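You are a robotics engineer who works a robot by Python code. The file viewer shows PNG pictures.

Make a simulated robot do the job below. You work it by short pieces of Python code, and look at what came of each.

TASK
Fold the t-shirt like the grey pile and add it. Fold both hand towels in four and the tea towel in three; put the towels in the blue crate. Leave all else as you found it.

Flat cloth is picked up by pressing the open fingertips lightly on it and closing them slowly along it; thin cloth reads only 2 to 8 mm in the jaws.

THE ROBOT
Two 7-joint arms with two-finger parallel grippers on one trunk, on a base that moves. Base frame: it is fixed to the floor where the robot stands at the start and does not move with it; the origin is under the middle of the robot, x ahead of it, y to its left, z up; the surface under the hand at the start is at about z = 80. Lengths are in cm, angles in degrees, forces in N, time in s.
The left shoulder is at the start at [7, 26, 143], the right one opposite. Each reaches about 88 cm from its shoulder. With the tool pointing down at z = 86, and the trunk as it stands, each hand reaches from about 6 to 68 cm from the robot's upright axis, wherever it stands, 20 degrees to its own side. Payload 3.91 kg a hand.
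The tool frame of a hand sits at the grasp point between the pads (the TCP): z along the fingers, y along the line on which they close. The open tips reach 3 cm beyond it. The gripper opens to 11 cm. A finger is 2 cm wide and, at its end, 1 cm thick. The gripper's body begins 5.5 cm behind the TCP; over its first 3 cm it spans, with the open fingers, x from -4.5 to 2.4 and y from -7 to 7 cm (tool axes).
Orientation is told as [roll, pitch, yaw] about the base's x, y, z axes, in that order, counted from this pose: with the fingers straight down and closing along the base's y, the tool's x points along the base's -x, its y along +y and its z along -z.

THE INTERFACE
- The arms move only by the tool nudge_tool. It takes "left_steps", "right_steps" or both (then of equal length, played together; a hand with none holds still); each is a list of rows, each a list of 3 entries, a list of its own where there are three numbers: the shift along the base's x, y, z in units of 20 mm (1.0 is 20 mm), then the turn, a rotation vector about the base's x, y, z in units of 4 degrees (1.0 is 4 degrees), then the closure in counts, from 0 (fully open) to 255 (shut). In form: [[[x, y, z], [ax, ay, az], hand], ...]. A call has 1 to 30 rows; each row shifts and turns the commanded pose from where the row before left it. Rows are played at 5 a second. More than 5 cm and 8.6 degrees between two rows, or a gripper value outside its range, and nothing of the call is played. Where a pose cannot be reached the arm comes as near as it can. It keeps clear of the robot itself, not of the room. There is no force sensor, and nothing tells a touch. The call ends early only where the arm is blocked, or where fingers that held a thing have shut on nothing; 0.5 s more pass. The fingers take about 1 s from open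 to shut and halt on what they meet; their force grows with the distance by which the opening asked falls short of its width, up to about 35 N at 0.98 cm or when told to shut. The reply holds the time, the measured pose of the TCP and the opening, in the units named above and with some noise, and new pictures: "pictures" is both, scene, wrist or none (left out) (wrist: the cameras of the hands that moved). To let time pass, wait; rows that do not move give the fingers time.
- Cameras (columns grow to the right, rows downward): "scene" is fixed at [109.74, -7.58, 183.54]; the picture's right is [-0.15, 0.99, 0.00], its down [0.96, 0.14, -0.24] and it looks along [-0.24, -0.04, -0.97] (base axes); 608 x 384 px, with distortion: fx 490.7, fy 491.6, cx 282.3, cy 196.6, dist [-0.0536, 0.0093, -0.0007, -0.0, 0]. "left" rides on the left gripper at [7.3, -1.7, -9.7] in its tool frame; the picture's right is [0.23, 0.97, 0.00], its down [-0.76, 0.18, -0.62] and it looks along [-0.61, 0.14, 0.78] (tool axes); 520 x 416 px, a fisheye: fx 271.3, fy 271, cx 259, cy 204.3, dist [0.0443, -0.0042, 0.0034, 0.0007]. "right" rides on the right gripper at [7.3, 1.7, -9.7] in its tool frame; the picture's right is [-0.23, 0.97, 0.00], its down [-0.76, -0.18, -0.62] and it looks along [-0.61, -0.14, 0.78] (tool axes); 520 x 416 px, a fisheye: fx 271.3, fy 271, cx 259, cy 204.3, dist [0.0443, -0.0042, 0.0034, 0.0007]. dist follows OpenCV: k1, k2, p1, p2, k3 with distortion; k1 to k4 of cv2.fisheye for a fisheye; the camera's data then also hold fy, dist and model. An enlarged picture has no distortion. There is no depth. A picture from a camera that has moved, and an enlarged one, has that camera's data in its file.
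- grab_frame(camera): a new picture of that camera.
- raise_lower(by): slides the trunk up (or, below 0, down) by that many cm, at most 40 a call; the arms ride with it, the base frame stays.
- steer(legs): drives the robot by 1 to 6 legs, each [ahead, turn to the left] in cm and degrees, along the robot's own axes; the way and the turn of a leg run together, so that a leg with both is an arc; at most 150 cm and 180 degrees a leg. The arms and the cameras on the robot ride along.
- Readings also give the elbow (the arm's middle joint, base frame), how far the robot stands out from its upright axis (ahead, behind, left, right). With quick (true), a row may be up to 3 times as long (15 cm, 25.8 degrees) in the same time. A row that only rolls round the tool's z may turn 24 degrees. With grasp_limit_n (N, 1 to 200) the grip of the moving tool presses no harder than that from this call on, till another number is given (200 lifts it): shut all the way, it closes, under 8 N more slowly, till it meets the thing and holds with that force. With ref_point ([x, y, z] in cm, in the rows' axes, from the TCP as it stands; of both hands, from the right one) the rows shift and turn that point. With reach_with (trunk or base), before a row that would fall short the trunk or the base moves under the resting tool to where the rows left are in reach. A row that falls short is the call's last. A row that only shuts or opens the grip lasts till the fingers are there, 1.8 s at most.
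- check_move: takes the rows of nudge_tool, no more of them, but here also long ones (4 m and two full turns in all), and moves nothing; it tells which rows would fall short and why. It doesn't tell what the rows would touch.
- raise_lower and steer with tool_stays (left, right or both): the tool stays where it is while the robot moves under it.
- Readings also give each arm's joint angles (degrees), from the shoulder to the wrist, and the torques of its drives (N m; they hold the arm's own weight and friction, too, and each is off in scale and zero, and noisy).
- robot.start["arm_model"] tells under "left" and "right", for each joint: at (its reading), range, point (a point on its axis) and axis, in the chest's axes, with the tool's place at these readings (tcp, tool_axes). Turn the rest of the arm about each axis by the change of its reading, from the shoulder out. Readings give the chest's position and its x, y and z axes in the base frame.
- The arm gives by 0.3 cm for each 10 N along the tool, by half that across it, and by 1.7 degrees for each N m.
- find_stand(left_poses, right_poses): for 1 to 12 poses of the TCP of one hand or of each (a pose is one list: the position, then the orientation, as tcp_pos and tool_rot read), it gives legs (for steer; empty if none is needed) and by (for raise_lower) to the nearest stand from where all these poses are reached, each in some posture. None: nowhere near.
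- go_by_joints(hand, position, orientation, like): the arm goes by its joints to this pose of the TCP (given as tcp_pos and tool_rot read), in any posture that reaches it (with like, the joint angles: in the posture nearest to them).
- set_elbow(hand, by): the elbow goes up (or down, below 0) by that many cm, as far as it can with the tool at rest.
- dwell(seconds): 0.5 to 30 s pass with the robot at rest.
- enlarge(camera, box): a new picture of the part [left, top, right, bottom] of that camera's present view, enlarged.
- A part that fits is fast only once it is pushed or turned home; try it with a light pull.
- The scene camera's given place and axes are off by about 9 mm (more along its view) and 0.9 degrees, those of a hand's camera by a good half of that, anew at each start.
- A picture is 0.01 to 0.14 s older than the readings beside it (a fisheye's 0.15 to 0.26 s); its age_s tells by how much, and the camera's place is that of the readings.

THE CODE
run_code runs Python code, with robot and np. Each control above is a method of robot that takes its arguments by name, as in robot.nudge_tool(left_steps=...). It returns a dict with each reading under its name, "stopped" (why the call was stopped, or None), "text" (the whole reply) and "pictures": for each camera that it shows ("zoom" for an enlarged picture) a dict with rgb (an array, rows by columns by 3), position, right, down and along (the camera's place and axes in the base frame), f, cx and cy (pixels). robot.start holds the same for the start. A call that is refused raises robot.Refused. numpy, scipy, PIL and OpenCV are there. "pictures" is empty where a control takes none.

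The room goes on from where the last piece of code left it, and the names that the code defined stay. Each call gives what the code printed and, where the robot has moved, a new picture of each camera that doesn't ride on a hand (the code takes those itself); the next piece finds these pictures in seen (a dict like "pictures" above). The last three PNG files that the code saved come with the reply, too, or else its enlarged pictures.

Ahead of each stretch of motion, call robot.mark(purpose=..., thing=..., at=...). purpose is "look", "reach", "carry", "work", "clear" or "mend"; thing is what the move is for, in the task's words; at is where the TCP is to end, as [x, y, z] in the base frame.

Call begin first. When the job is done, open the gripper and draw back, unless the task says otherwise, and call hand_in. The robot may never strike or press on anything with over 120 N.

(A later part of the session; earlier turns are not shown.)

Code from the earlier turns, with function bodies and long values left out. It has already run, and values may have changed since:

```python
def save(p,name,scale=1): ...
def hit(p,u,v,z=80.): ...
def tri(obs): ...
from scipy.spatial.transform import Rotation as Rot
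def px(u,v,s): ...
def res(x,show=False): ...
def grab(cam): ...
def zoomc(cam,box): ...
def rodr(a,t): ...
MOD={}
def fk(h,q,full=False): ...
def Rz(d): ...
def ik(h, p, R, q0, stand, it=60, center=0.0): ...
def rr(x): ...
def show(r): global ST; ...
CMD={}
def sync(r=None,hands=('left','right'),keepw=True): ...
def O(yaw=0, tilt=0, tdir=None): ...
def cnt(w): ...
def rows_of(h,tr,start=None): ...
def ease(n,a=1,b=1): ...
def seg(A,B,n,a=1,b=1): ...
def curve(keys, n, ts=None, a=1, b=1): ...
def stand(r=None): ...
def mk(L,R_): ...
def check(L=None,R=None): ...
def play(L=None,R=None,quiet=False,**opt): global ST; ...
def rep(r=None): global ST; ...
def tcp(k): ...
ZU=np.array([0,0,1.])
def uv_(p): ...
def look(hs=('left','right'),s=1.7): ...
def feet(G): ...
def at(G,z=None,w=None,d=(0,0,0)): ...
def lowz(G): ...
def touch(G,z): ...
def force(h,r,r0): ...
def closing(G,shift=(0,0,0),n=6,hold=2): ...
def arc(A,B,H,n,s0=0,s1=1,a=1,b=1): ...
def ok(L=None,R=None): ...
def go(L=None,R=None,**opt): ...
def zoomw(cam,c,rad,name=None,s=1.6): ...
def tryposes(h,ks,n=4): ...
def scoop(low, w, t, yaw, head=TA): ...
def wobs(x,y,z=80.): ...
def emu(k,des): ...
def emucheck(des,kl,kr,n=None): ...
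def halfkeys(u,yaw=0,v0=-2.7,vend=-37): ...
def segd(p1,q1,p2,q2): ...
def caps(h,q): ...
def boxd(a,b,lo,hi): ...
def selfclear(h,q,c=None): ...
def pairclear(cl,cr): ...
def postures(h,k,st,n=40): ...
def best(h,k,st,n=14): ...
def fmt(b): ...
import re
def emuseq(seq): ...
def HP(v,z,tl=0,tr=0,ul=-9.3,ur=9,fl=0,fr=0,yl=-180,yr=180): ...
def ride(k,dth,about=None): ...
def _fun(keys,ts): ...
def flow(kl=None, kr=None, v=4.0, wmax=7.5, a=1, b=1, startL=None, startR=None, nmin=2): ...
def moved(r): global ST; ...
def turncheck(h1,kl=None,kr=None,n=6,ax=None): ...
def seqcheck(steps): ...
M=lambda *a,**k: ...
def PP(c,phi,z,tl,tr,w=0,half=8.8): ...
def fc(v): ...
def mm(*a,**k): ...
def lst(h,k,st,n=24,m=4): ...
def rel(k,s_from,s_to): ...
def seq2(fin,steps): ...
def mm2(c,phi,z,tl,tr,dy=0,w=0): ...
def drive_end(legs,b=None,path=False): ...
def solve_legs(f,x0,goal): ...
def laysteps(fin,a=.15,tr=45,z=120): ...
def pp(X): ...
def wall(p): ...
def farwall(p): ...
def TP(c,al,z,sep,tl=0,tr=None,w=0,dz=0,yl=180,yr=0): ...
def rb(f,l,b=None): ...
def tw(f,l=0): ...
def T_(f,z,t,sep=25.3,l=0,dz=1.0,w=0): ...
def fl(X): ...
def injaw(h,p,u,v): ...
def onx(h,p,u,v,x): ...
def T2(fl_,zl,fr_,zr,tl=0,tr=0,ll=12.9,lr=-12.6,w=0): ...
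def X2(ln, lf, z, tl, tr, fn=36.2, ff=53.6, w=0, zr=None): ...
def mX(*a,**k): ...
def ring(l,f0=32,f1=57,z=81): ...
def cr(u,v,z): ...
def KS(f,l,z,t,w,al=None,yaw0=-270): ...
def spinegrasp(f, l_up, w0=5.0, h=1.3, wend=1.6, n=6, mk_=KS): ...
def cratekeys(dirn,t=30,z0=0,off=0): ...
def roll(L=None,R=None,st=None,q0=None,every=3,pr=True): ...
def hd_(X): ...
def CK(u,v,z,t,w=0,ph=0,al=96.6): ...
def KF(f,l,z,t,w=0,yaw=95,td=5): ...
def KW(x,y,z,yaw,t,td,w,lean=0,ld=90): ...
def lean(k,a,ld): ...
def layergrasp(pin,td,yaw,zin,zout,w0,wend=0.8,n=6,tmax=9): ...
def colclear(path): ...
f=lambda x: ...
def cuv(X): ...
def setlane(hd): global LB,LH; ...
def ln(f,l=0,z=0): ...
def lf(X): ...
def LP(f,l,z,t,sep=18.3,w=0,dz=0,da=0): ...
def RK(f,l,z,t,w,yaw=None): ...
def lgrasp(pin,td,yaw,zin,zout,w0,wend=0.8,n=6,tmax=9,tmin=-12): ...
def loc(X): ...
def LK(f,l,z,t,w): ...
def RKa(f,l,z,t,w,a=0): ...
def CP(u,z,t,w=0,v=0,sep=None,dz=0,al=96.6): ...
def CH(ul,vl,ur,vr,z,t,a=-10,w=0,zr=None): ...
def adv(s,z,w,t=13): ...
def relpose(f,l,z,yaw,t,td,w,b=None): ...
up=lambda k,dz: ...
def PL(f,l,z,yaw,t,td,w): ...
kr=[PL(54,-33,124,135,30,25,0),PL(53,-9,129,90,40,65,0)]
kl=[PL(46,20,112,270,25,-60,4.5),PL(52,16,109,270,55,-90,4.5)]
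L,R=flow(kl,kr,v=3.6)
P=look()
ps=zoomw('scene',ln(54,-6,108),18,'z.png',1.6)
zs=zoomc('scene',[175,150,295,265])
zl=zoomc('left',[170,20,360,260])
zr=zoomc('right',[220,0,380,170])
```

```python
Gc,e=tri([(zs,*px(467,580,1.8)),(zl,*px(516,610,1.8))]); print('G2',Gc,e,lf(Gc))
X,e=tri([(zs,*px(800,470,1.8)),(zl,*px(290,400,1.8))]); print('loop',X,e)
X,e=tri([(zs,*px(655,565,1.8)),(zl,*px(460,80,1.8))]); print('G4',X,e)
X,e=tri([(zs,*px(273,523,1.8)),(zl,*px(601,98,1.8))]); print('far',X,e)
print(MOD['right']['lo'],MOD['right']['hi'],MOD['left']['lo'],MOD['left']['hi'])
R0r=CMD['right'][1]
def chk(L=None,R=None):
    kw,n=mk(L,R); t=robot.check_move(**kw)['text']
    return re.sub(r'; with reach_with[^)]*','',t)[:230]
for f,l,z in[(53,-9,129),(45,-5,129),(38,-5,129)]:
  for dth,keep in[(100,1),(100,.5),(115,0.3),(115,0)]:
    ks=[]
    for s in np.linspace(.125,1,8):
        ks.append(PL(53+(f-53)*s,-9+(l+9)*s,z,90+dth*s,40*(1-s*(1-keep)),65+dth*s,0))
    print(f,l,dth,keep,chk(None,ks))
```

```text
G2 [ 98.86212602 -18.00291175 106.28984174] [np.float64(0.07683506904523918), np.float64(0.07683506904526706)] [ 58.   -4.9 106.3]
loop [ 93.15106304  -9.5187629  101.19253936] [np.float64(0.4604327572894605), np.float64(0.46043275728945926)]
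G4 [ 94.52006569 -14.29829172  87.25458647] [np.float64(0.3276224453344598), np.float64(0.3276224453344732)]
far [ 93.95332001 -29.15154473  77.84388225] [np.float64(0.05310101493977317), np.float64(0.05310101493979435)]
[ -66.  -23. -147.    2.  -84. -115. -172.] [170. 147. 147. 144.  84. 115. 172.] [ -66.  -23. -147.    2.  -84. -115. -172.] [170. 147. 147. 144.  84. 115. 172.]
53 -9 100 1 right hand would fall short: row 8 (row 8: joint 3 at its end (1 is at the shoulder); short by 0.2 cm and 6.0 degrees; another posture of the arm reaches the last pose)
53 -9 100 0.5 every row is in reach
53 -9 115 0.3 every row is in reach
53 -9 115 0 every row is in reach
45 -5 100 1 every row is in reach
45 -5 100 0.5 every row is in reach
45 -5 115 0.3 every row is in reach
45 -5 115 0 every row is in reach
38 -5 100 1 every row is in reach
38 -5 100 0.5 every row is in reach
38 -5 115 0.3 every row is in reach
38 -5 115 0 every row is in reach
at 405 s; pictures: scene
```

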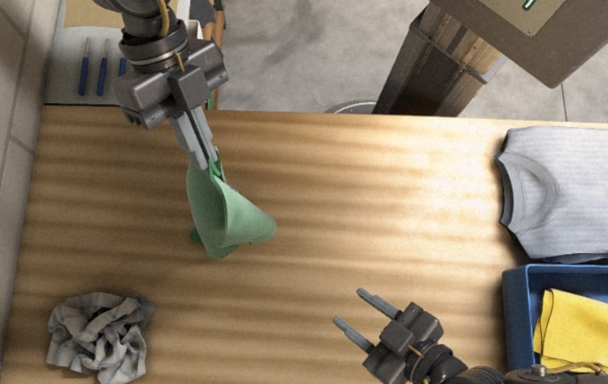

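```python
kr=[PL(53-4*s,-9+1*s,129+2*min(1,2*s),90+112*s,40-12*s,65+112*s,0) for s in (.25,.5,.75,1)]
kl=[PL(52-6*s,16-2*s,109+4*s,270-7*s,55+7*s,-90-7*s,4.5) for s in (.25,.5,.75,1)]
L,R=flow(kl,kr,v=3.6)
print(len(L),chk(L,R)); q=roll(L,R,every=5)
gl=PL(43,-7,107,263,64,-97,4.5)
print(chk([kl[-1],gl],[kr[-1],kr[-1]]))
robot.mark(purpose='carry',thing='green hand towel',at=tcp(kr[-1]))
r=go(L,R)
P=look()
ps=zoomw('scene',ln(46,-4,108),14,'z.png',1.6)
```

```text
17 every row is in reach
4 pair 29.4 l elb [109, 45, 137] q [79, 50, -105, 99, -25, 29, 53] sc 8.5 e 0.0 r elb [60, -41, 153] q [110, 36, -99, 103, -51, 30, 52] sc 7.9 e 0.0 wall 29.2
9 pair 28.2 l elb [109, 46, 137] q [79, 52, -104, 102, -25, 30, 53] sc 8.4 e 0.0 r elb [67, -34, 159] q [118, 19, -114, 85, -58, 57, 9] sc 5.6 e 0.0 wall 35.2
14 pair 26.4 l elb [109, 46, 137] q [79, 53, -104, 106, -24, 31, 53] sc 8.4 e 0.0 r elb [72, -23, 164] q [128, -1, -138, 77, -52, 75, -29] sc 2.5 e 0.0 wall 45.8
16 pair 26.1 l elb [109, 47, 137] q [79, 53, -104, 106, -24, 31, 53] sc 8.4 e 0.0 r elb [73, -21, 164] q [129, -4, -141, 77, -50, 77, -34] sc 2.0 e 0.0 wall 47.7
worst pair 26.1 wall 28.0
every row is in reach
t 408.5 stopped None base [52.81, 17.53, -32.8] chest z 142.18
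  left tip [ 98.98   4.46 113.12] err [-0.08  0.08  0.12] rot [-0.1, -62.0, -129.9] w 4.51 
      q [78.8, 53.1, -102.3, 106.3, -25.1, 31.1, 53.0] elb [108.4, 46.8, 136.6] tq [25.81, 1.83, 11.68, 1.38, 1.21, 0.36, -0.04]
  right tip [ 89.69 -15.6  131.12] err [0.02 0.14 0.12] rot [-12.5, -24.7, 172.0] w 0.41 
      q [129.5, -3.1, -139.8, 78.2, -51.5, 75.7, -34.2] elb [72.5, -21.0, 164.3] tq [24.23, 4.61, 4.61, -4.22, 0.15, 0.45, -0.06]
at 409 s; pictures: scene, l.png, r.png, z.png
```

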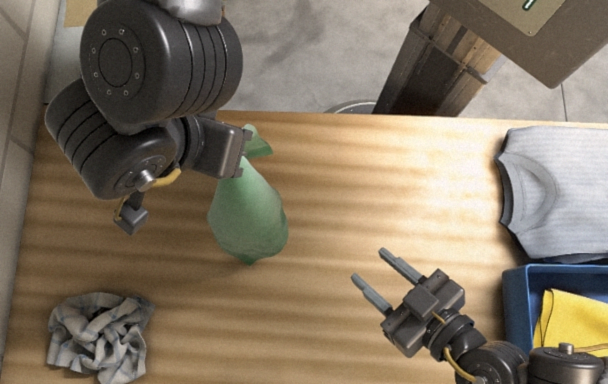

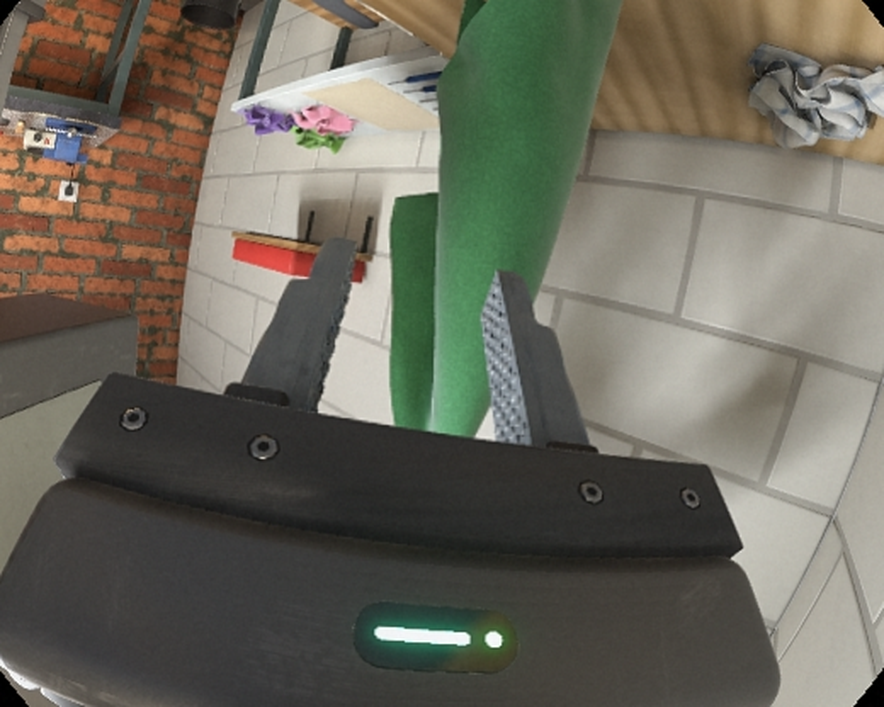

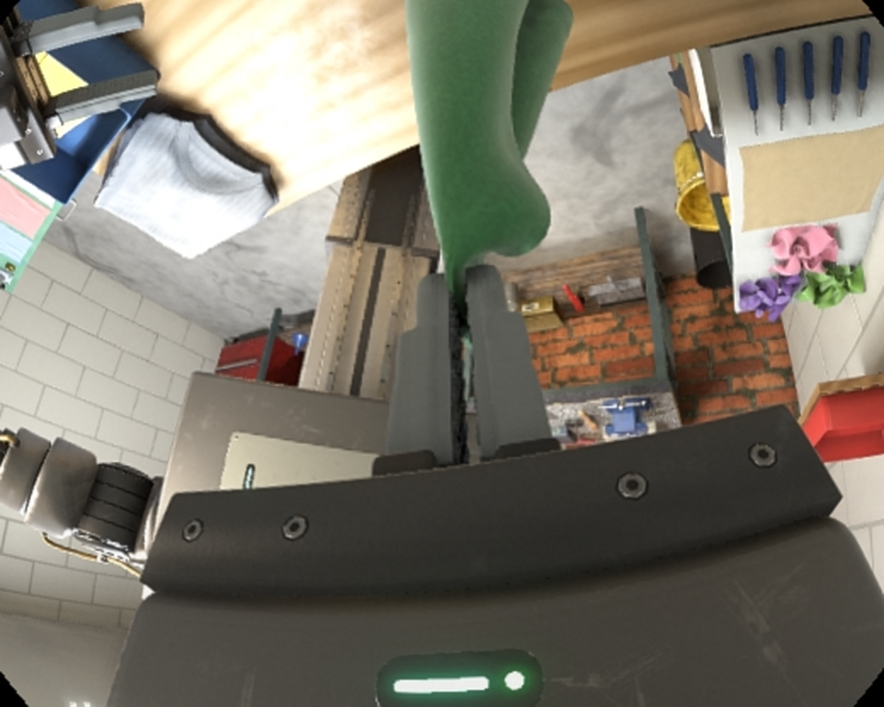

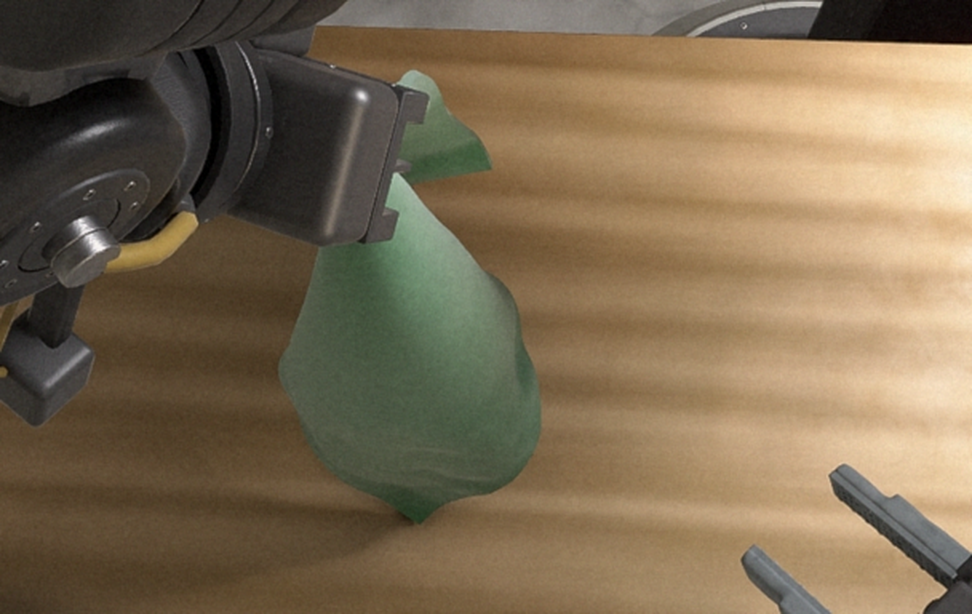

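```python
zs=zoomc('scene',[225,110,295,175]); save(zs,'z.png',1.7)
zl=zoomc('left',[190,80,310,260]); save(zl,'l.png',1.7)
zr=zoomc('right',[250,0,380,130]); save(zr,'r.png',1.5)
print(tri([(ps,*px(490,168,1.6)),(P['left'],*px(396,198,1.7))]))
```

```text
(array([ 82.61367934, -12.38808947, 107.46829015]), [np.float64(0.09742850951483169), np.float64(0.09742850951480192)])
at 413 s; pictures: z.png, l.png, r.png
```

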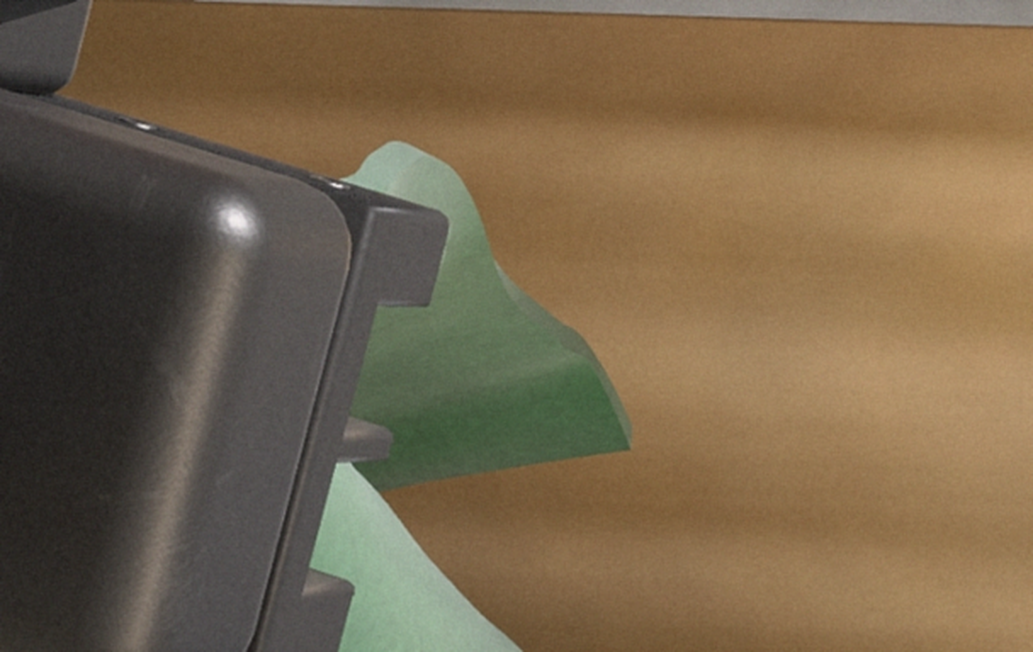

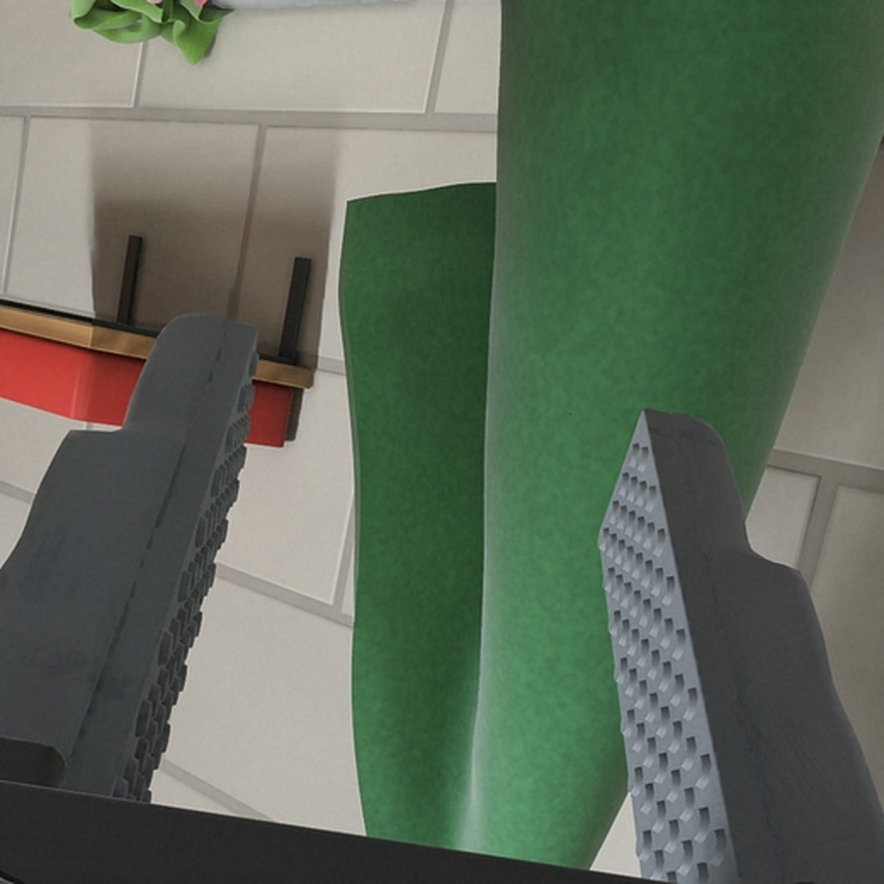

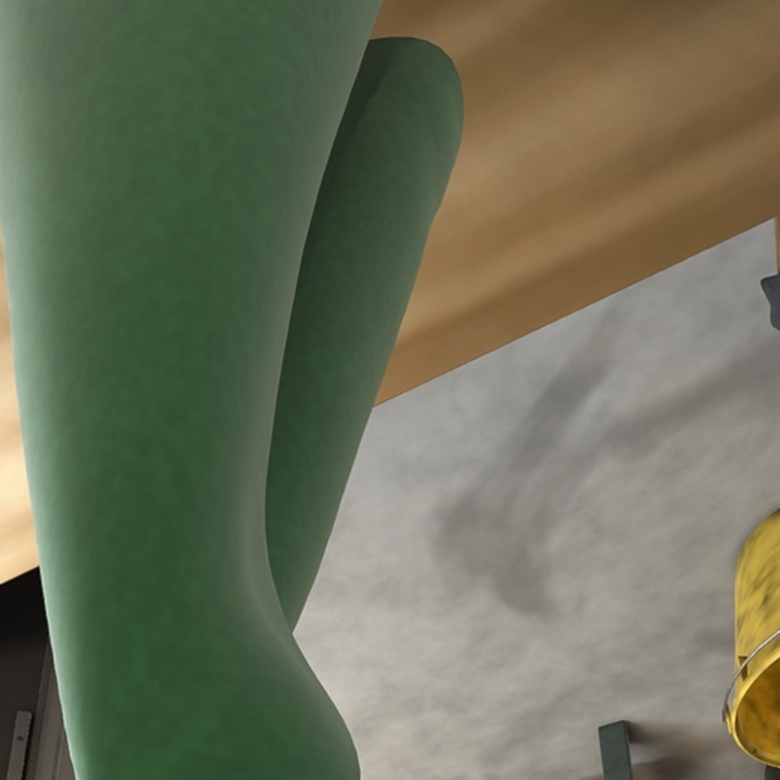

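```python
Gc,e=tri([(zs,*px(631,449,1.7)),(zl,*px(347,201,1.7))]); print('G2',Gc,e,lf(Gc))
def match(pa,uva,pb,poly,s):
    # point uva in a, polyline in b
    best=None; poly=np.array(poly,float)
    for a,b in zip(poly[:-1],poly[1:]):
        for t in np.linspace(0,1,40):
            uv=a+(b-a)*t; X,e=tri([(pa,*px(*uva,s)),(pb,*px(*uv,s))])
            if best is None or e[0]<best[1]: best=(X,e[0])
    return np.round(best[0],1),round(best[1],2)
print('long edge')
for uv in[(400,193),(450,185),(495,183)]: print(match(zl,uv,zs,[(631,449),(520,466),(385,492),(300,508)],1.7))
print('short edge')
for uv in[(343,290),(352,400),(357,520),(355,680),(367,830)]: print(match(zl,uv,zs,[(631,449),(612,385),(580,335),(500,265),(465,180),(400,142)],1.7))
print('ridge silhouette in left cam -> rays at z',[np.round(hit(zl,*px(u,v,1.7),z),1) for (u,v,z) in[(497,150,106),(490,350,108),(483,600,112)]])
for z in(90,95,100): print([np.round(hit(ps,*px(u,v,1.6),z),1) for u,v in[(400,180),(490,275),(540,400),(420,520),(280,370)]])
print(zl['position'])
```

```text
G2 [ 82.45239303 -12.29266315 107.44626623] [np.float64(0.1876087445484065), np.float64(0.18760874454842966)] [ 41.1  -9.  107.4]
long edge
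(array([ 82.8, -13.9, 106.8]), np.float64(0.0))
(array([ 83.2, -15.7, 106. ]), np.float64(0.01))
(array([ 83.7, -17.5, 105.5]), np.float64(0.0))
short edge
(array([ 81.9, -13.2, 109.9]), np.float64(0.0))
(array([ 83.6, -12.5, 113.1]), np.float64(0.0))
(array([ 83.4, -14. , 116.8]), np.float64(0.0))
(array([ 84.4, -14.1, 121.7]), np.float64(0.0))
(array([ 85.6, -14.7, 126.5]), np.float64(0.0))
ridge silhouette in left cam -> rays at z [array([ 88.1, -11. , 106. ]), array([ 49.7, -69.4, 108. ]), array([109.6,  19.5, 112. ])]
[array([ 78.2, -19. ,  90. ]), array([ 83.5, -12.3,  90. ]), array([90.9, -8.1, 90. ]), array([ 99.2, -14.1,  90. ]), array([ 91.4, -24.2,  90. ])]
[array([ 79.8, -18.3,  95. ]), array([ 84.8, -12.1,  95. ]), array([91.8, -8. , 95. ]), array([ 99.7, -13.8,  95. ]), array([ 92.4, -23.3,  95. ])]
[array([ 81.4, -17.7, 100. ]), array([ 86.2, -11.8, 100. ]), array([ 92.8,  -8. , 100. ]), array([100.3, -13.4, 100. ]), array([ 93.3, -22.4, 100. ])]
[107.81441364  16.7091638  112.50624733]
at 413 s; pictures: none, as the robot has not moved
```

```python
GL=(np.array([82.8,-15.2,108.4]),O(-78,72,-78),3.6)
back=lambda k,d:(k[0]-k[1][:,2]*d,k[1],k[2])
mid=(np.array([88,-1.5,112.5]),O(-102,67,-102),4.0)
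L,_=flow([mid,back(GL,6.5)],None,v=3.6)
print(len(L),chk(L+[GL],None)); q=roll(L+[GL],None,every=4)
robot.mark(purpose='reach',thing='green hand towel',at=tcp(GL))
r=go(L,None)
P=look(('left',))
ps=zoomw('scene',GL[0],8,'z.png',1.6)
```

```text
9 every row is in reach
3 pair 21.9 l elb [107, 47, 130] q [64, 52, -100, 130, -7, -13, 61] sc 7.9 e 0.0 r elb [72, -21, 164] q [130, -3, -140, 78, -52, 76, -34] sc 2.1 e 0.0 wall 47.4
7 pair 20.4 l elb [91, 38, 109] q [23, 22, -86, 131, 40, -49, 6] sc 2.7 e 0.0 r elb [72, -21, 164] q [130, -3, -140, 78, -52, 76, -34] sc 2.1 e 0.0 wall 47.4
9 pair 17.7 l elb [91, 32, 109] q [28, 15, -87, 117, 36, -47, 16] sc 3.6 e 0.0 r elb [72, -21, 164] q [130, -3, -140, 78, -52, 76, -34] sc 2.1 e 0.0 wall 47.4
worst pair 17.7 wall 47.4
t 415.6 stopped None base [52.81, 17.53, -32.7] chest z 142.19
  left tip [ 81.45  -9.12 110.5 ] err [-0.06  0.03  0.09] rot [0.5, -72.1, -78.5] w 3.7 
      q [20.1, 18.9, -85.5, 129.7, 43.4, -48.6, 1.1] elb [88.3, 36.9, 107.7] tq [11.38, -2.45, 4.68, 5.72, 0.01, 0.71, 0.0]
  right tip [ 89.71 -15.64 131.14] err [0.05 0.1  0.14] rot [-12.5, -24.8, 172.2] w 0.41 
      q [129.6, -3.2, -140.0, 78.2, -51.4, 75.9, -34.5] elb [72.5, -20.9, 164.4] tq [24.2, 3.34, 3.46, -4.53, 0.14, 0.46, -0.05]
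at 416 s; pictures: scene, l.png, z.png
```

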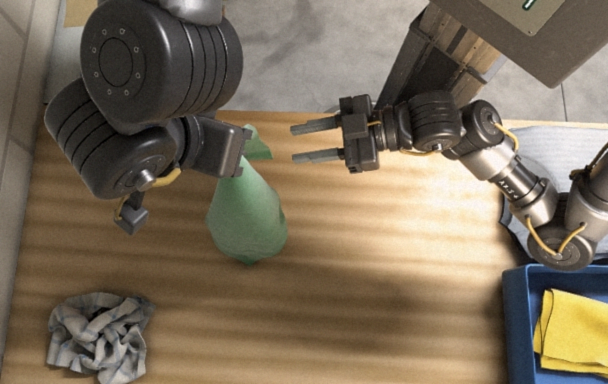

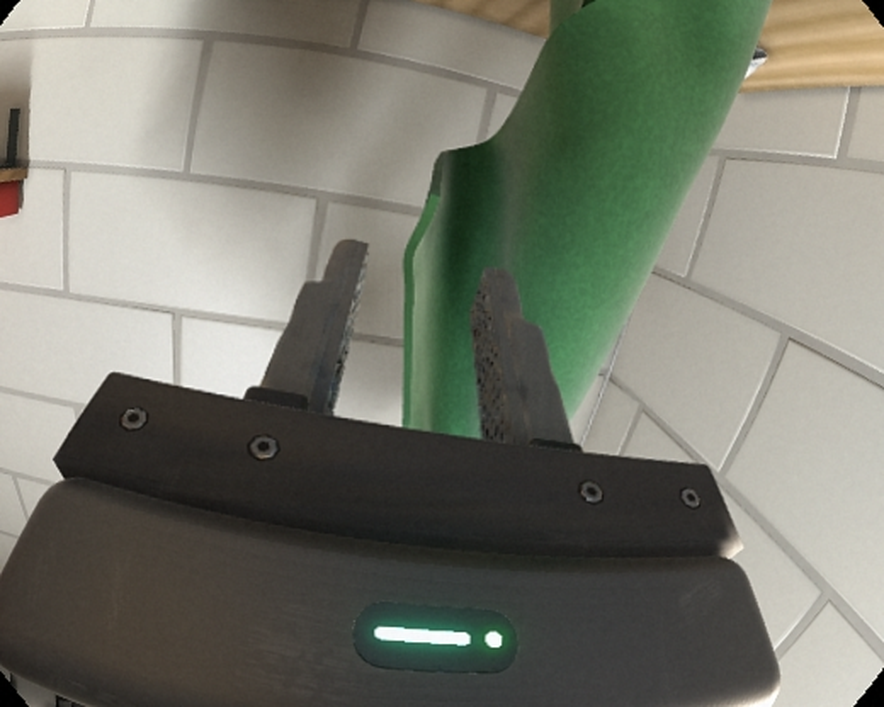

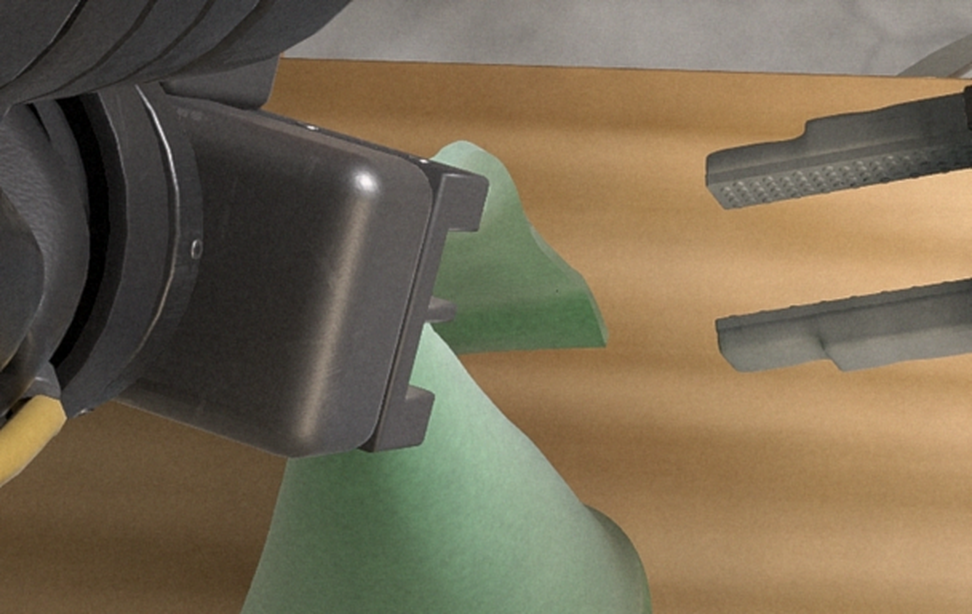

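```python
Gc,e=tri([(ps,*px(606,346,1.6)),(P['left'],*px(434,194,1.7))]); print('G2',Gc,e)
Rl=GL[1]; print('in tool axes rel. to planned tip',np.round(Rl.T@(Gc-GL[0]),2))
# aim: corner at +2.1 along tool x, 2.8 behind the tip, flap centred
GL2=(Gc-Rl@np.array([2.1,0.35*np.sign((Rl.T@np.array([1,0,0]))[1]),-2.8]),Rl,3.6); print(GL2[0])
L,_=flow([GL2],None,v=2.2)
r=go(L,None)
P=look(('left',))
ps=zoomw('scene',GL[0],8,'z.png',1.6)
```

```text
G2 [ 82.71479393 -12.20756707 107.46256365] [np.float64(0.5935379316110267), np.float64(0.5935379316110142)]
in tool axes rel. to planned tip [ 1.8   0.54 -2.51]
[ 83.06102374 -15.51985727 108.59453475]
t 419.7 stopped None base [52.81, 17.53, -32.8] chest z 142.19
  left tip [ 82.97 -15.49 108.66] err [-0.09  0.03  0.07] rot [0.7, -72.2, -78.8] w 3.7 
      q [27.9, 14.3, -85.7, 116.9, 34.3, -47.0, 16.3] elb [90.8, 31.8, 109.2] tq [16.81, -4.28, 6.81, 5.95, 0.43, 0.58, -0.01]
  right tip [ 89.69 -15.63 131.13] err [0.03 0.11 0.13] rot [-12.5, -24.8, 172.2] w 0.41 
      q [129.5, -3.2, -140.0, 78.1, -51.4, 75.9, -34.5] elb [72.5, -20.9, 164.3] tq [24.24, 4.35, 3.77, -4.3, 0.25, 0.56, -0.04]
at 420 s; pictures: scene, l.png, z.png
```

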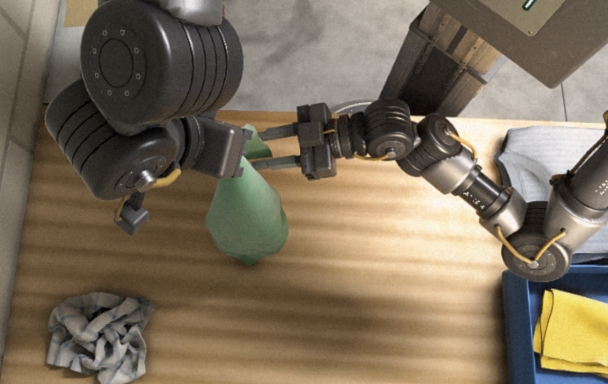

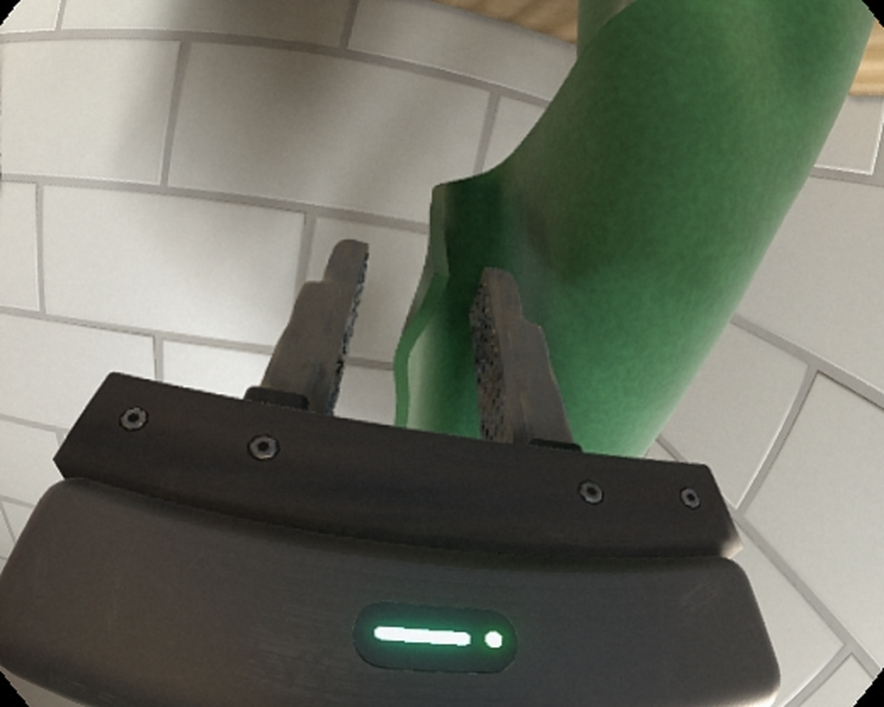

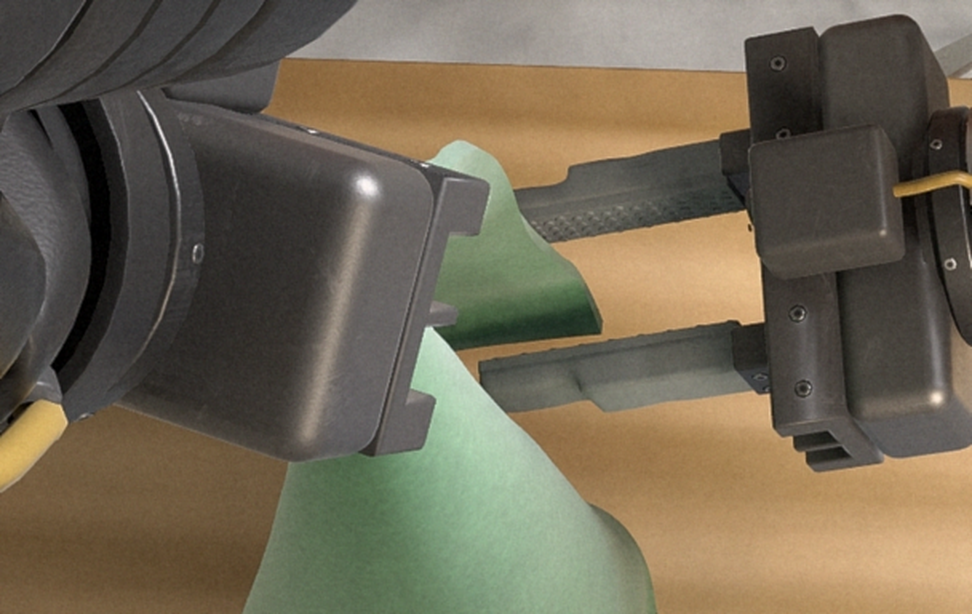

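```python
r=go(closing(GL2,n=3,hold=2),None)
P=look(('left',))
def slerpR(Ra,Rb,s): return Rot.from_rotvec(Rot.from_matrix(Rb@Ra.T).as_rotvec()*s).as_matrix()@Ra
L0,R0_=CMD['left'],CMD['right']
Le=LK(42,11.5,127,35,0); Re=PL(42,-10.5,127,180,5,0,0)
d0=L0[0]-R0_[0]; d1=Le[0]-Re[0]; print(np.linalg.norm(d0),lf(L0[0]),lf(R0_[0]))
kl=[];kr=[]
for s in (.2,.4,.6,.8,1):
    pr_=R0_[0]+(Re[0]-R0_[0])*s
    u0=d0/np.linalg.norm(d0);u1=d1/np.linalg.norm(d1);om=np.arccos(u0@u1)
    u=(np.sin((1-s)*om)*u0+np.sin(s*om)*u1)/np.sin(om)
    ll=np.interp(s,[0,.2,.8,1],[np.linalg.norm(d0),22,21,22])
    kl.append((pr_+u*ll,slerpR(L0[1],Le[1],s),0)); kr.append((pr_,slerpR(R0_[1],Re[1],s),0))
L,R=flow(kl,kr,v=3.6)
print(len(L),chk(L,R)); q=roll(L,R,every=2)
```

```text
t 421.7 stopped None base [52.81, 17.53, -32.8] chest z 142.19
  left tip [ 82.93 -15.52 108.62] err [-0.13 -0.    0.03] rot [0.6, -72.2, -78.7] w 0.31 
      q [27.9, 14.2, -85.7, 116.9, 34.2, -47.0, 16.4] elb [90.8, 31.8, 109.2] tq [15.82, -4.62, 6.74, 5.8, 0.51, 0.62, -0.04]
  right tip [ 89.69 -15.63 131.12] err [0.03 0.11 0.12] rot [-12.5, -24.8, 172.2] w 0.41 
      q [129.5, -3.2, -140.0, 78.1, -51.4, 75.9, -34.5] elb [72.5, -20.9, 164.3] tq [24.39, 3.93, 3.59, -3.87, 0.1, 0.56, -0.16]
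23.35921981264808 [ 43.3 -11.4 108.6] [ 49.  -8. 131.]
12 left hand would fall short: row 7, 8, 9, 10, 11 (row 7: joint 3, 4 at its end (1 is at the shoulder); short by 2.6 cm and 6.0 degrees; the last pose is in reach with the trunk moved by -5.0 cm)
1 pair 16.8 l elb [93, 34, 110] q [30, 19, -86, 123, 32, -55, 14] sc 2.6 e 0.0 r elb [71, -23, 165] q [129, 0, -135, 82, -53, 70, -30] sc 2.5 e 0.0 wall 46.0
3 pair 16.7 l elb [102, 36, 118] q [46, 29, -93, 134, 15, -71, 31] sc 1.7 e 0.0 r elb [69, -26, 165] q [130, 6, -127, 93, -55, 56, -19] sc 3.5 e 0.0 wall 43.1
5 pair 14.2 l elb [102, 15, 153] q [111, 0, -145, 139, -18, -65, 126] sc 3.2 e 1.8 r elb [67, -28, 165] q [131, 11, -122, 103, -55, 45, -8] sc 4.1 e 0.0 wall 41.4
7 pair 9.6 l elb [93, 14, 165] q [132, -8, -145, 139, -26, -37, 135] sc 1.3 e 3.2 r elb [65, -29, 166] q [132, 13, -119, 113, -54, 35, 3] sc 4.5 e 0.0 wall 40.7
9 pair 8.5 l elb [85, 17, 173] q [150, -11, -145, 139, -23, -16, 129] sc 0.4 e 2.5 r elb [65, -29, 167] q [133, 14, -118, 121, -55, 26, 14] sc 4.5 e 0.0 wall 40.9
11 pair 8.5 l elb [82, 19, 175] q [157, -11, -145, 139, -22, -9, 124] sc 0.4 e 1.9 r elb [65, -28, 167] q [134, 13, -117, 125, -55, 22, 19] sc 4.4 e 0.0 wall 41.2
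worst pair 8.4 wall 40.7
at 422 s; pictures: scene, l.png
```

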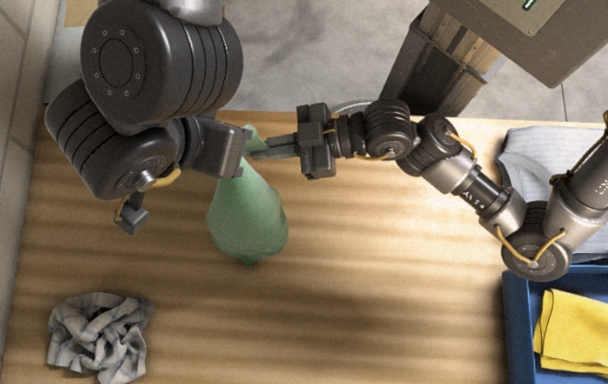

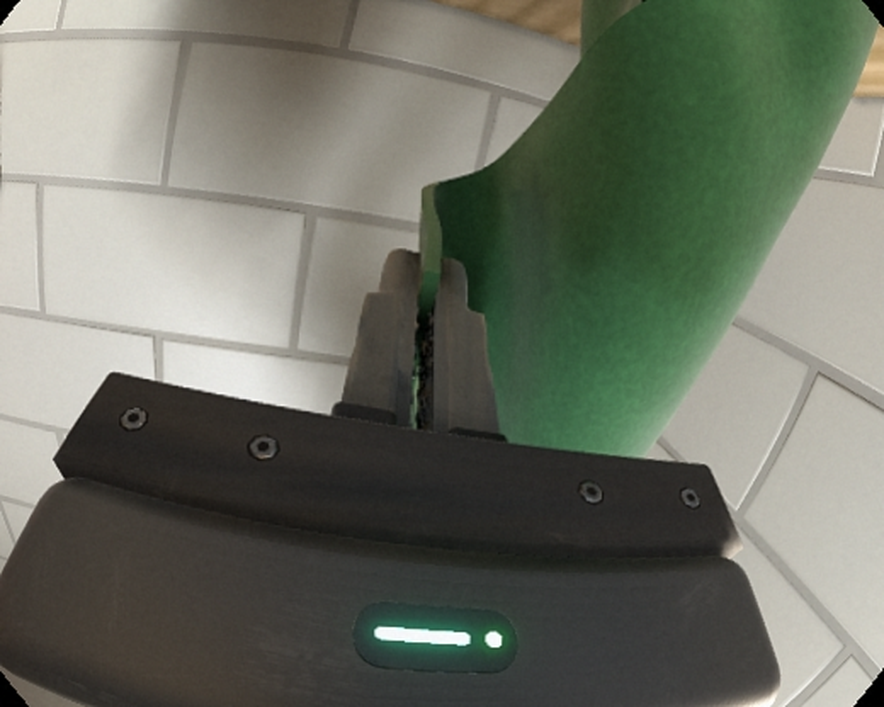

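```python
def spread(Le,Re,bul=0,sep=(22,21,22)):
    L0,R0_=CMD['left'],CMD['right']; d0=L0[0]-R0_[0]; d1=Le[0]-Re[0]; kl=[];kr=[]
    for s in (.2,.4,.6,.8,1):
        pr_=R0_[0]+(Re[0]-R0_[0])*s+(ln(1,0)-ln(0,0))*bul*np.sin(np.pi*s)
        u0=d0/np.linalg.norm(d0);u1=d1/np.linalg.norm(d1);om=np.arccos(u0@u1)
        u=(np.sin((1-s)*om)*u0+np.sin(s*om)*u1)/np.sin(om)
        ll=np.interp(s,[0,.2,.8,1],[np.linalg.norm(d0),sep[0],sep[1],np.linalg.norm(d1)])
        kl.append((pr_+u*ll,slerpR(L0[1],Le[1],s),0)); kr.append((pr_,slerpR(R0_[1],Re[1],s),0))
    return kl,kr
for f,l,z,t,bul in[(42,9,126,10,8),(42,9,126,0,10),(46,9,126,15,6),(40,6,125,10,10),(50,10,126,25,4),(58,11,127,45,0)]:
    kl,kr=spread(LK(f,l,z,t,0),PL(f,l-22,z,180,0,0,0),bul)
    L,R=flow(kl,kr,v=3.6)
    print(f,l,z,t,bul,len(L),chk(L,R))
```

```text
42 9 126 10 8 13 every row is in reach
42 9 126 0 10 13 every row is in reach
46 9 126 15 6 13 every row is in reach
40 6 125 10 10 13 every row is in reach
50 10 126 25 4 12 every row is in reach
58 11 127 45 0 13 every row is in reach
at 423 s; pictures: scene
```

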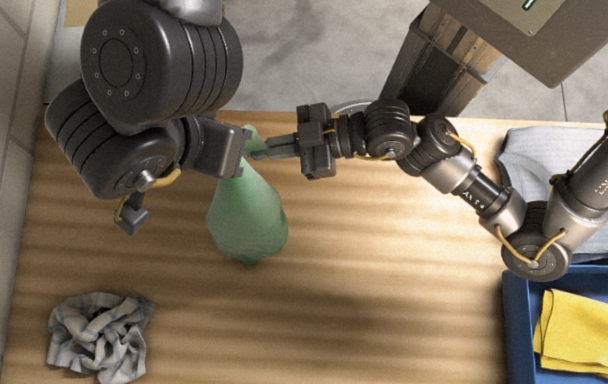

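```python
kl,kr=spread(LK(42,9,126.8,8,0),PL(42,-13,128,180,0,0,0),9)
L,R=flow(kl,kr,v=3.4)
print(len(L),chk(L,R)); q=roll(L,R,every=3)
print([round(np.linalg.norm(a[0]-b[0]),1) for a,b in zip(L,R)])
robot.mark(purpose='work',thing='green hand towel',at=tcp(kl[-1]))
r=go(L,R)
P=look()
ps=zoomw('scene',ln(42,-2,105),20,'z.png',1.6)
```

```text
13 every row is in reach
2 pair 16.2 l elb [101, 33, 118] q [45, 25, -82, 121, -6, -55, 54] sc 4.8 e 0.0 r elb [73, -21, 163] q [128, -5, -143, 72, -51, 75, -34] sc 2.0 e 0.0 wall 47.7
5 pair 15.7 l elb [109, 31, 132] q [72, 28, -81, 121, -59, -37, 97] sc 6.9 e 0.0 r elb [72, -23, 164] q [128, -1, -139, 75, -53, 64, -28] sc 2.5 e 0.0 wall 45.8
8 pair 12.0 l elb [109, 27, 147] q [97, 24, -90, 122, -75, -10, 109] sc 6.4 e 0.0 r elb [67, -27, 165] q [131, 10, -128, 96, -55, 44, -11] sc 4.0 e 0.0 wall 41.6
11 pair 8.6 l elb [105, 23, 158] q [115, 15, -92, 125, -81, 14, 111] sc 5.0 e 0.0 r elb [63, -30, 167] q [134, 17, -120, 121, -55, 29, 11] sc 5.0 e 0.0 wall 39.8
12 pair 8.1 l elb [104, 23, 159] q [117, 15, -92, 125, -81, 16, 111] sc 4.8 e 0.0 r elb [63, -30, 167] q [135, 17, -119, 123, -55, 28, 14] sc 5.0 e 0.0 wall 39.8
worst pair 8.1 wall 39.8
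[np.float64(23.2), np.float64(22.7), np.float64(22.1), np.float64(21.9), np.float64(21.8), np.float64(21.5), np.float64(21.3), np.float64(21.3), np.float64(21.0), np.float64(21.1), np.float64(21.5), np.float64(21.9), np.float64(22.0)]
t 426.5 stopped None base [52.81, 17.53, -32.8] chest z 142.19
  left tip [ 92.85   2.35 126.91] err [-0.14  0.    0.11] rot [8.2, -0.1, -122.5] w 0.29 
      q [123.9, 13.4, -102.0, 125.4, -70.5, 16.9, 112.3] elb [102.2, 24.0, 162.6] tq [24.53, 1.25, 9.03, -1.98, -0.09, -0.33, -0.09]
  right tip [ 80.98 -16.01 128.09] err [-0.09  0.14  0.09] rot [0.1, 0.3, 147.3] w 0.41 
      q [132.3, 18.5, -115.1, 123.3, -59.5, 27.6, 13.7] elb [63.2, -30.9, 166.0] tq [19.18, 0.2, 6.73, -2.33, -0.05, -0.06, 0.12]
at 427 s; pictures: scene, l.png, r.png, z.png
```

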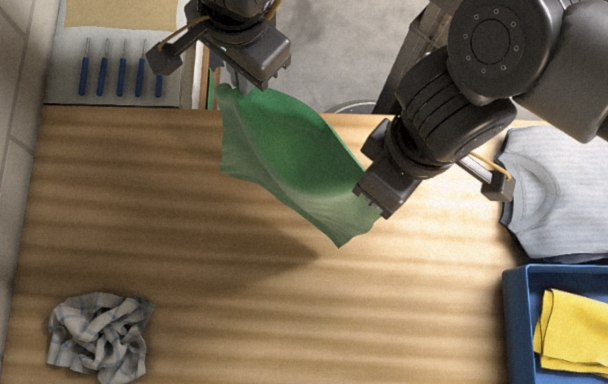

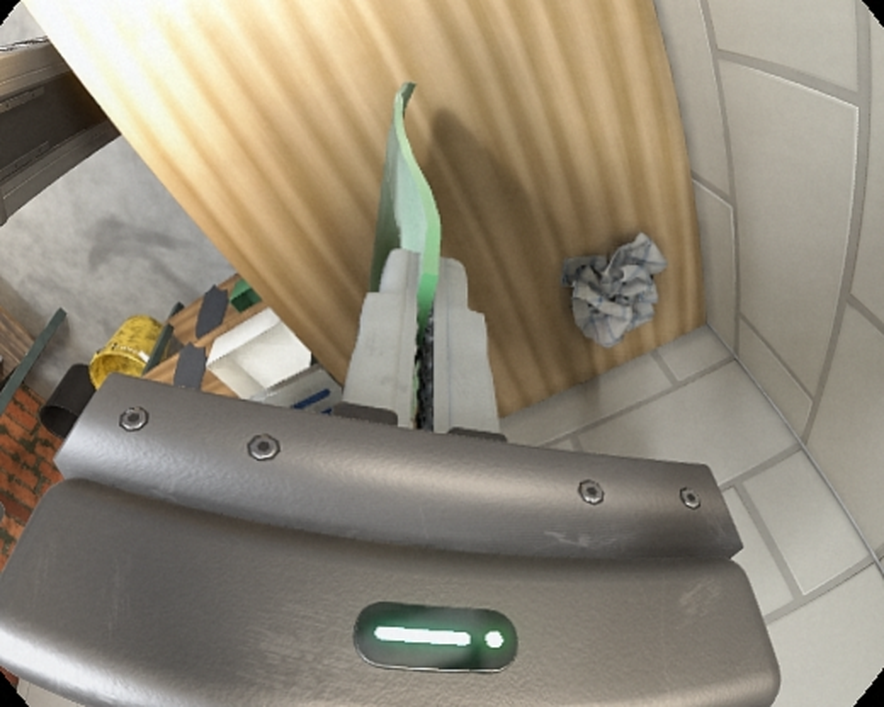

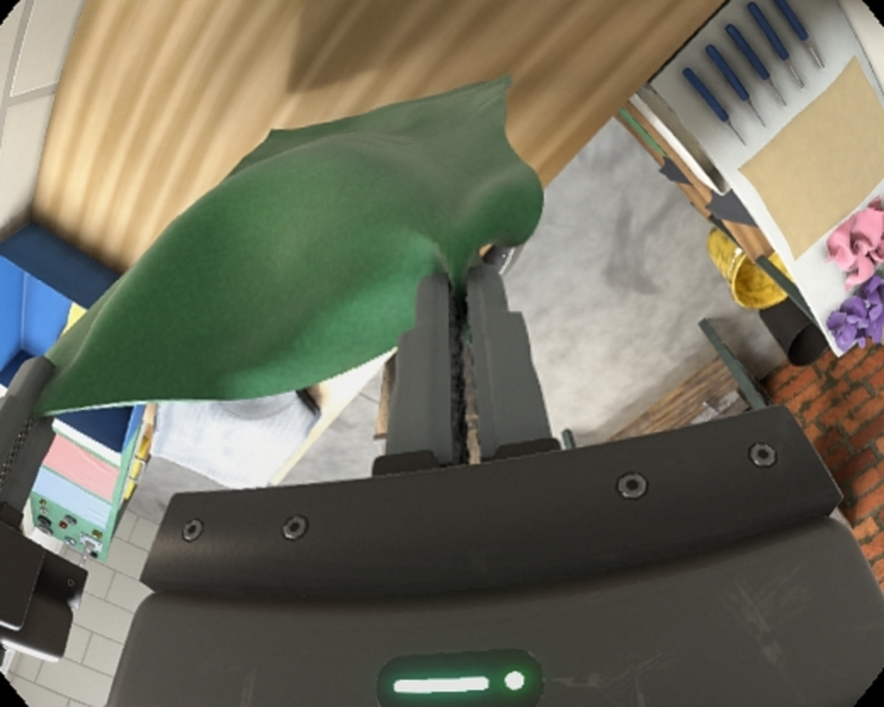

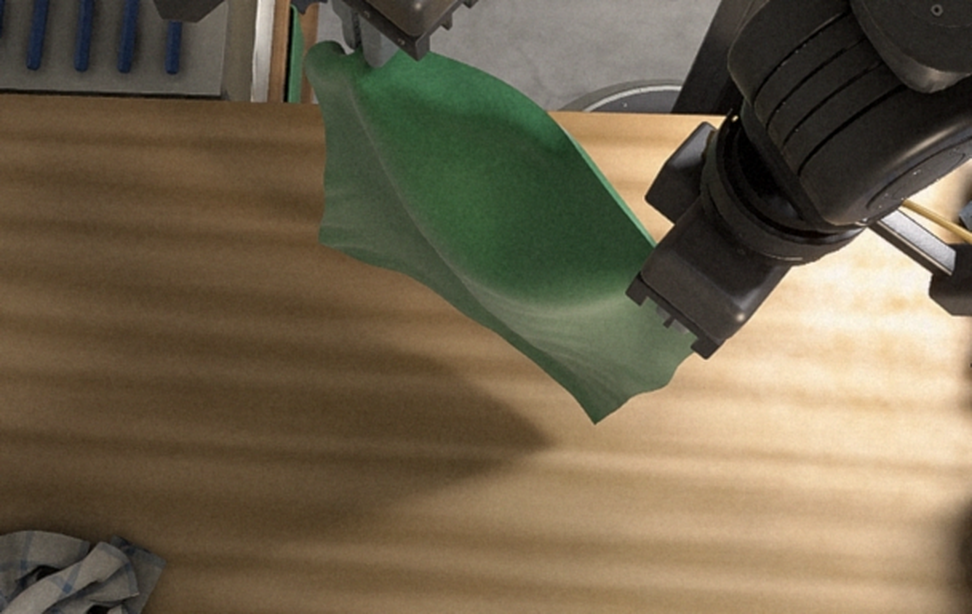

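```python
A,e=tri([(ps,*px(319,243,1.6)),(P['right'],*px(510,77,1.7))]); print('BR',lf(A),e)
B,e=tri([(ps,*px(595,424,1.6)),(P['right'],*px(270,130,1.7)),(P['left'],*px(410,84,1.7))]); print('BL',lf(B),e,np.linalg.norm(A-B))
for u,v in[(440,55),(520,92),(560,130),(620,200),(655,243)]: print(lf(hit(ps,*px(u,v,1.6),128)))
def DK(f,z,tl,tr,sep=23,l=-2,dz=1.2,w=0,da=0):
    c=ln(f,l); e=Rz(da)@(ln(0,1)-ln(0,0))
    return (c+e*sep/2+ZU*(z-dz/2),O(LH+270+da,tl,LH+da),w),(c-e*sep/2+ZU*(z+dz/2),O(LH+180+da,tr,LH+da),w)
ks=[DK(42,123,5,0),DK(45,118.5,5,0),DK(52,111,5,0),DK(62,100.5,8,5),DK(53,92.5,0,0),DK(45,86,-8,0)]
L,R=flow([k[0] for k in ks],[k[1] for k in ks],v=3)
print(len(L),chk(L,R)); q=roll(L,R,every=4)
```

```text
BR [ 44.2 -20.8  83. ] [np.float64(0.6576095058484529), np.float64(0.6576095058484644)]
BL [43.8  9.2 86.2] [np.float64(2.2069183470802476), np.float64(1.4874196596097915), np.float64(1.3360716939810133)] 30.211373259026516
[ 39.9  -9.9 128. ]
[ 38.7  -5.2 128. ]
[ 38.9  -2.2 128. ]
[ 39.8   2.7 128. ]
[ 40.4   5.6 128. ]
21 every row is in reach
3 pair 8.9 l elb [105, 22, 156] q [113, 13, -109, 120, -69, 8, 105] sc 4.8 e 0.0 r elb [67, -32, 160] q [122, 17, -121, 120, -57, 17, 10] sc 5.2 e 0.0 wall 36.8
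7 pair 8.8 l elb [106, 19, 149] q [103, 10, -117, 99, -64, 4, 87] sc 4.6 e 0.0 r elb [72, -32, 153] q [110, 12, -128, 99, -54, 14, -5] sc 4.8 e 0.0 wall 36.5
11 pair 8.9 l elb [104, 15, 142] q [92, 3, -124, 69, -55, 6, 70] sc 3.7 e 0.0 r elb [76, -29, 145] q [97, 5, -135, 72, -48, 15, -18] sc 4.0 e 0.0 wall 38.8
15 pair 8.8 l elb [104, 16, 136] q [83, 4, -125, 74, -54, 2, 73] sc 3.7 e 0.0 r elb [75, -30, 140] q [89, 7, -135, 80, -45, 6, -14] sc 4.2 e 0.0 wall 38.0
19 pair 9.0 l elb [103, 16, 130] q [75, 4, -127, 75, -52, 2, 74] sc 3.6 e 0.0 r elb [74, -30, 134] q [81, 8, -137, 89, -42, -8, -8] sc 4.3 e 0.0 wall 37.9
20 pair 9.0 l elb [103, 16, 130] q [74, 4, -127, 75, -52, 2, 74] sc 3.5 e 0.0 r elb [74, -30, 134] q [81, 8, -137, 89, -42, -9, -8] sc 4.3 e 0.0 wall 38.0
worst pair 8.4 wall 36.4
at 430 s; pictures: scene
```

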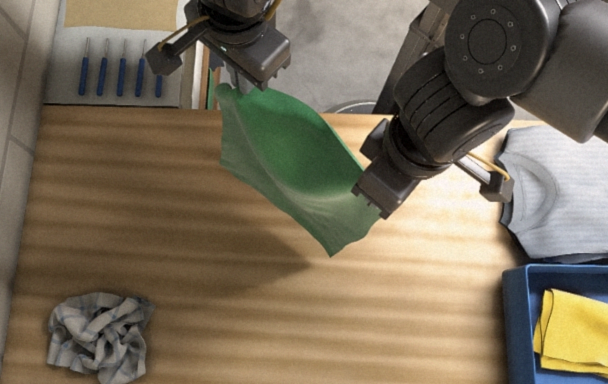

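```python
P=look()
ps=zoomw('scene',ln(42,-2,105),20,'z.png',1.6)
```

```text
at 431 s; pictures: l.png, r.png, z.png
```

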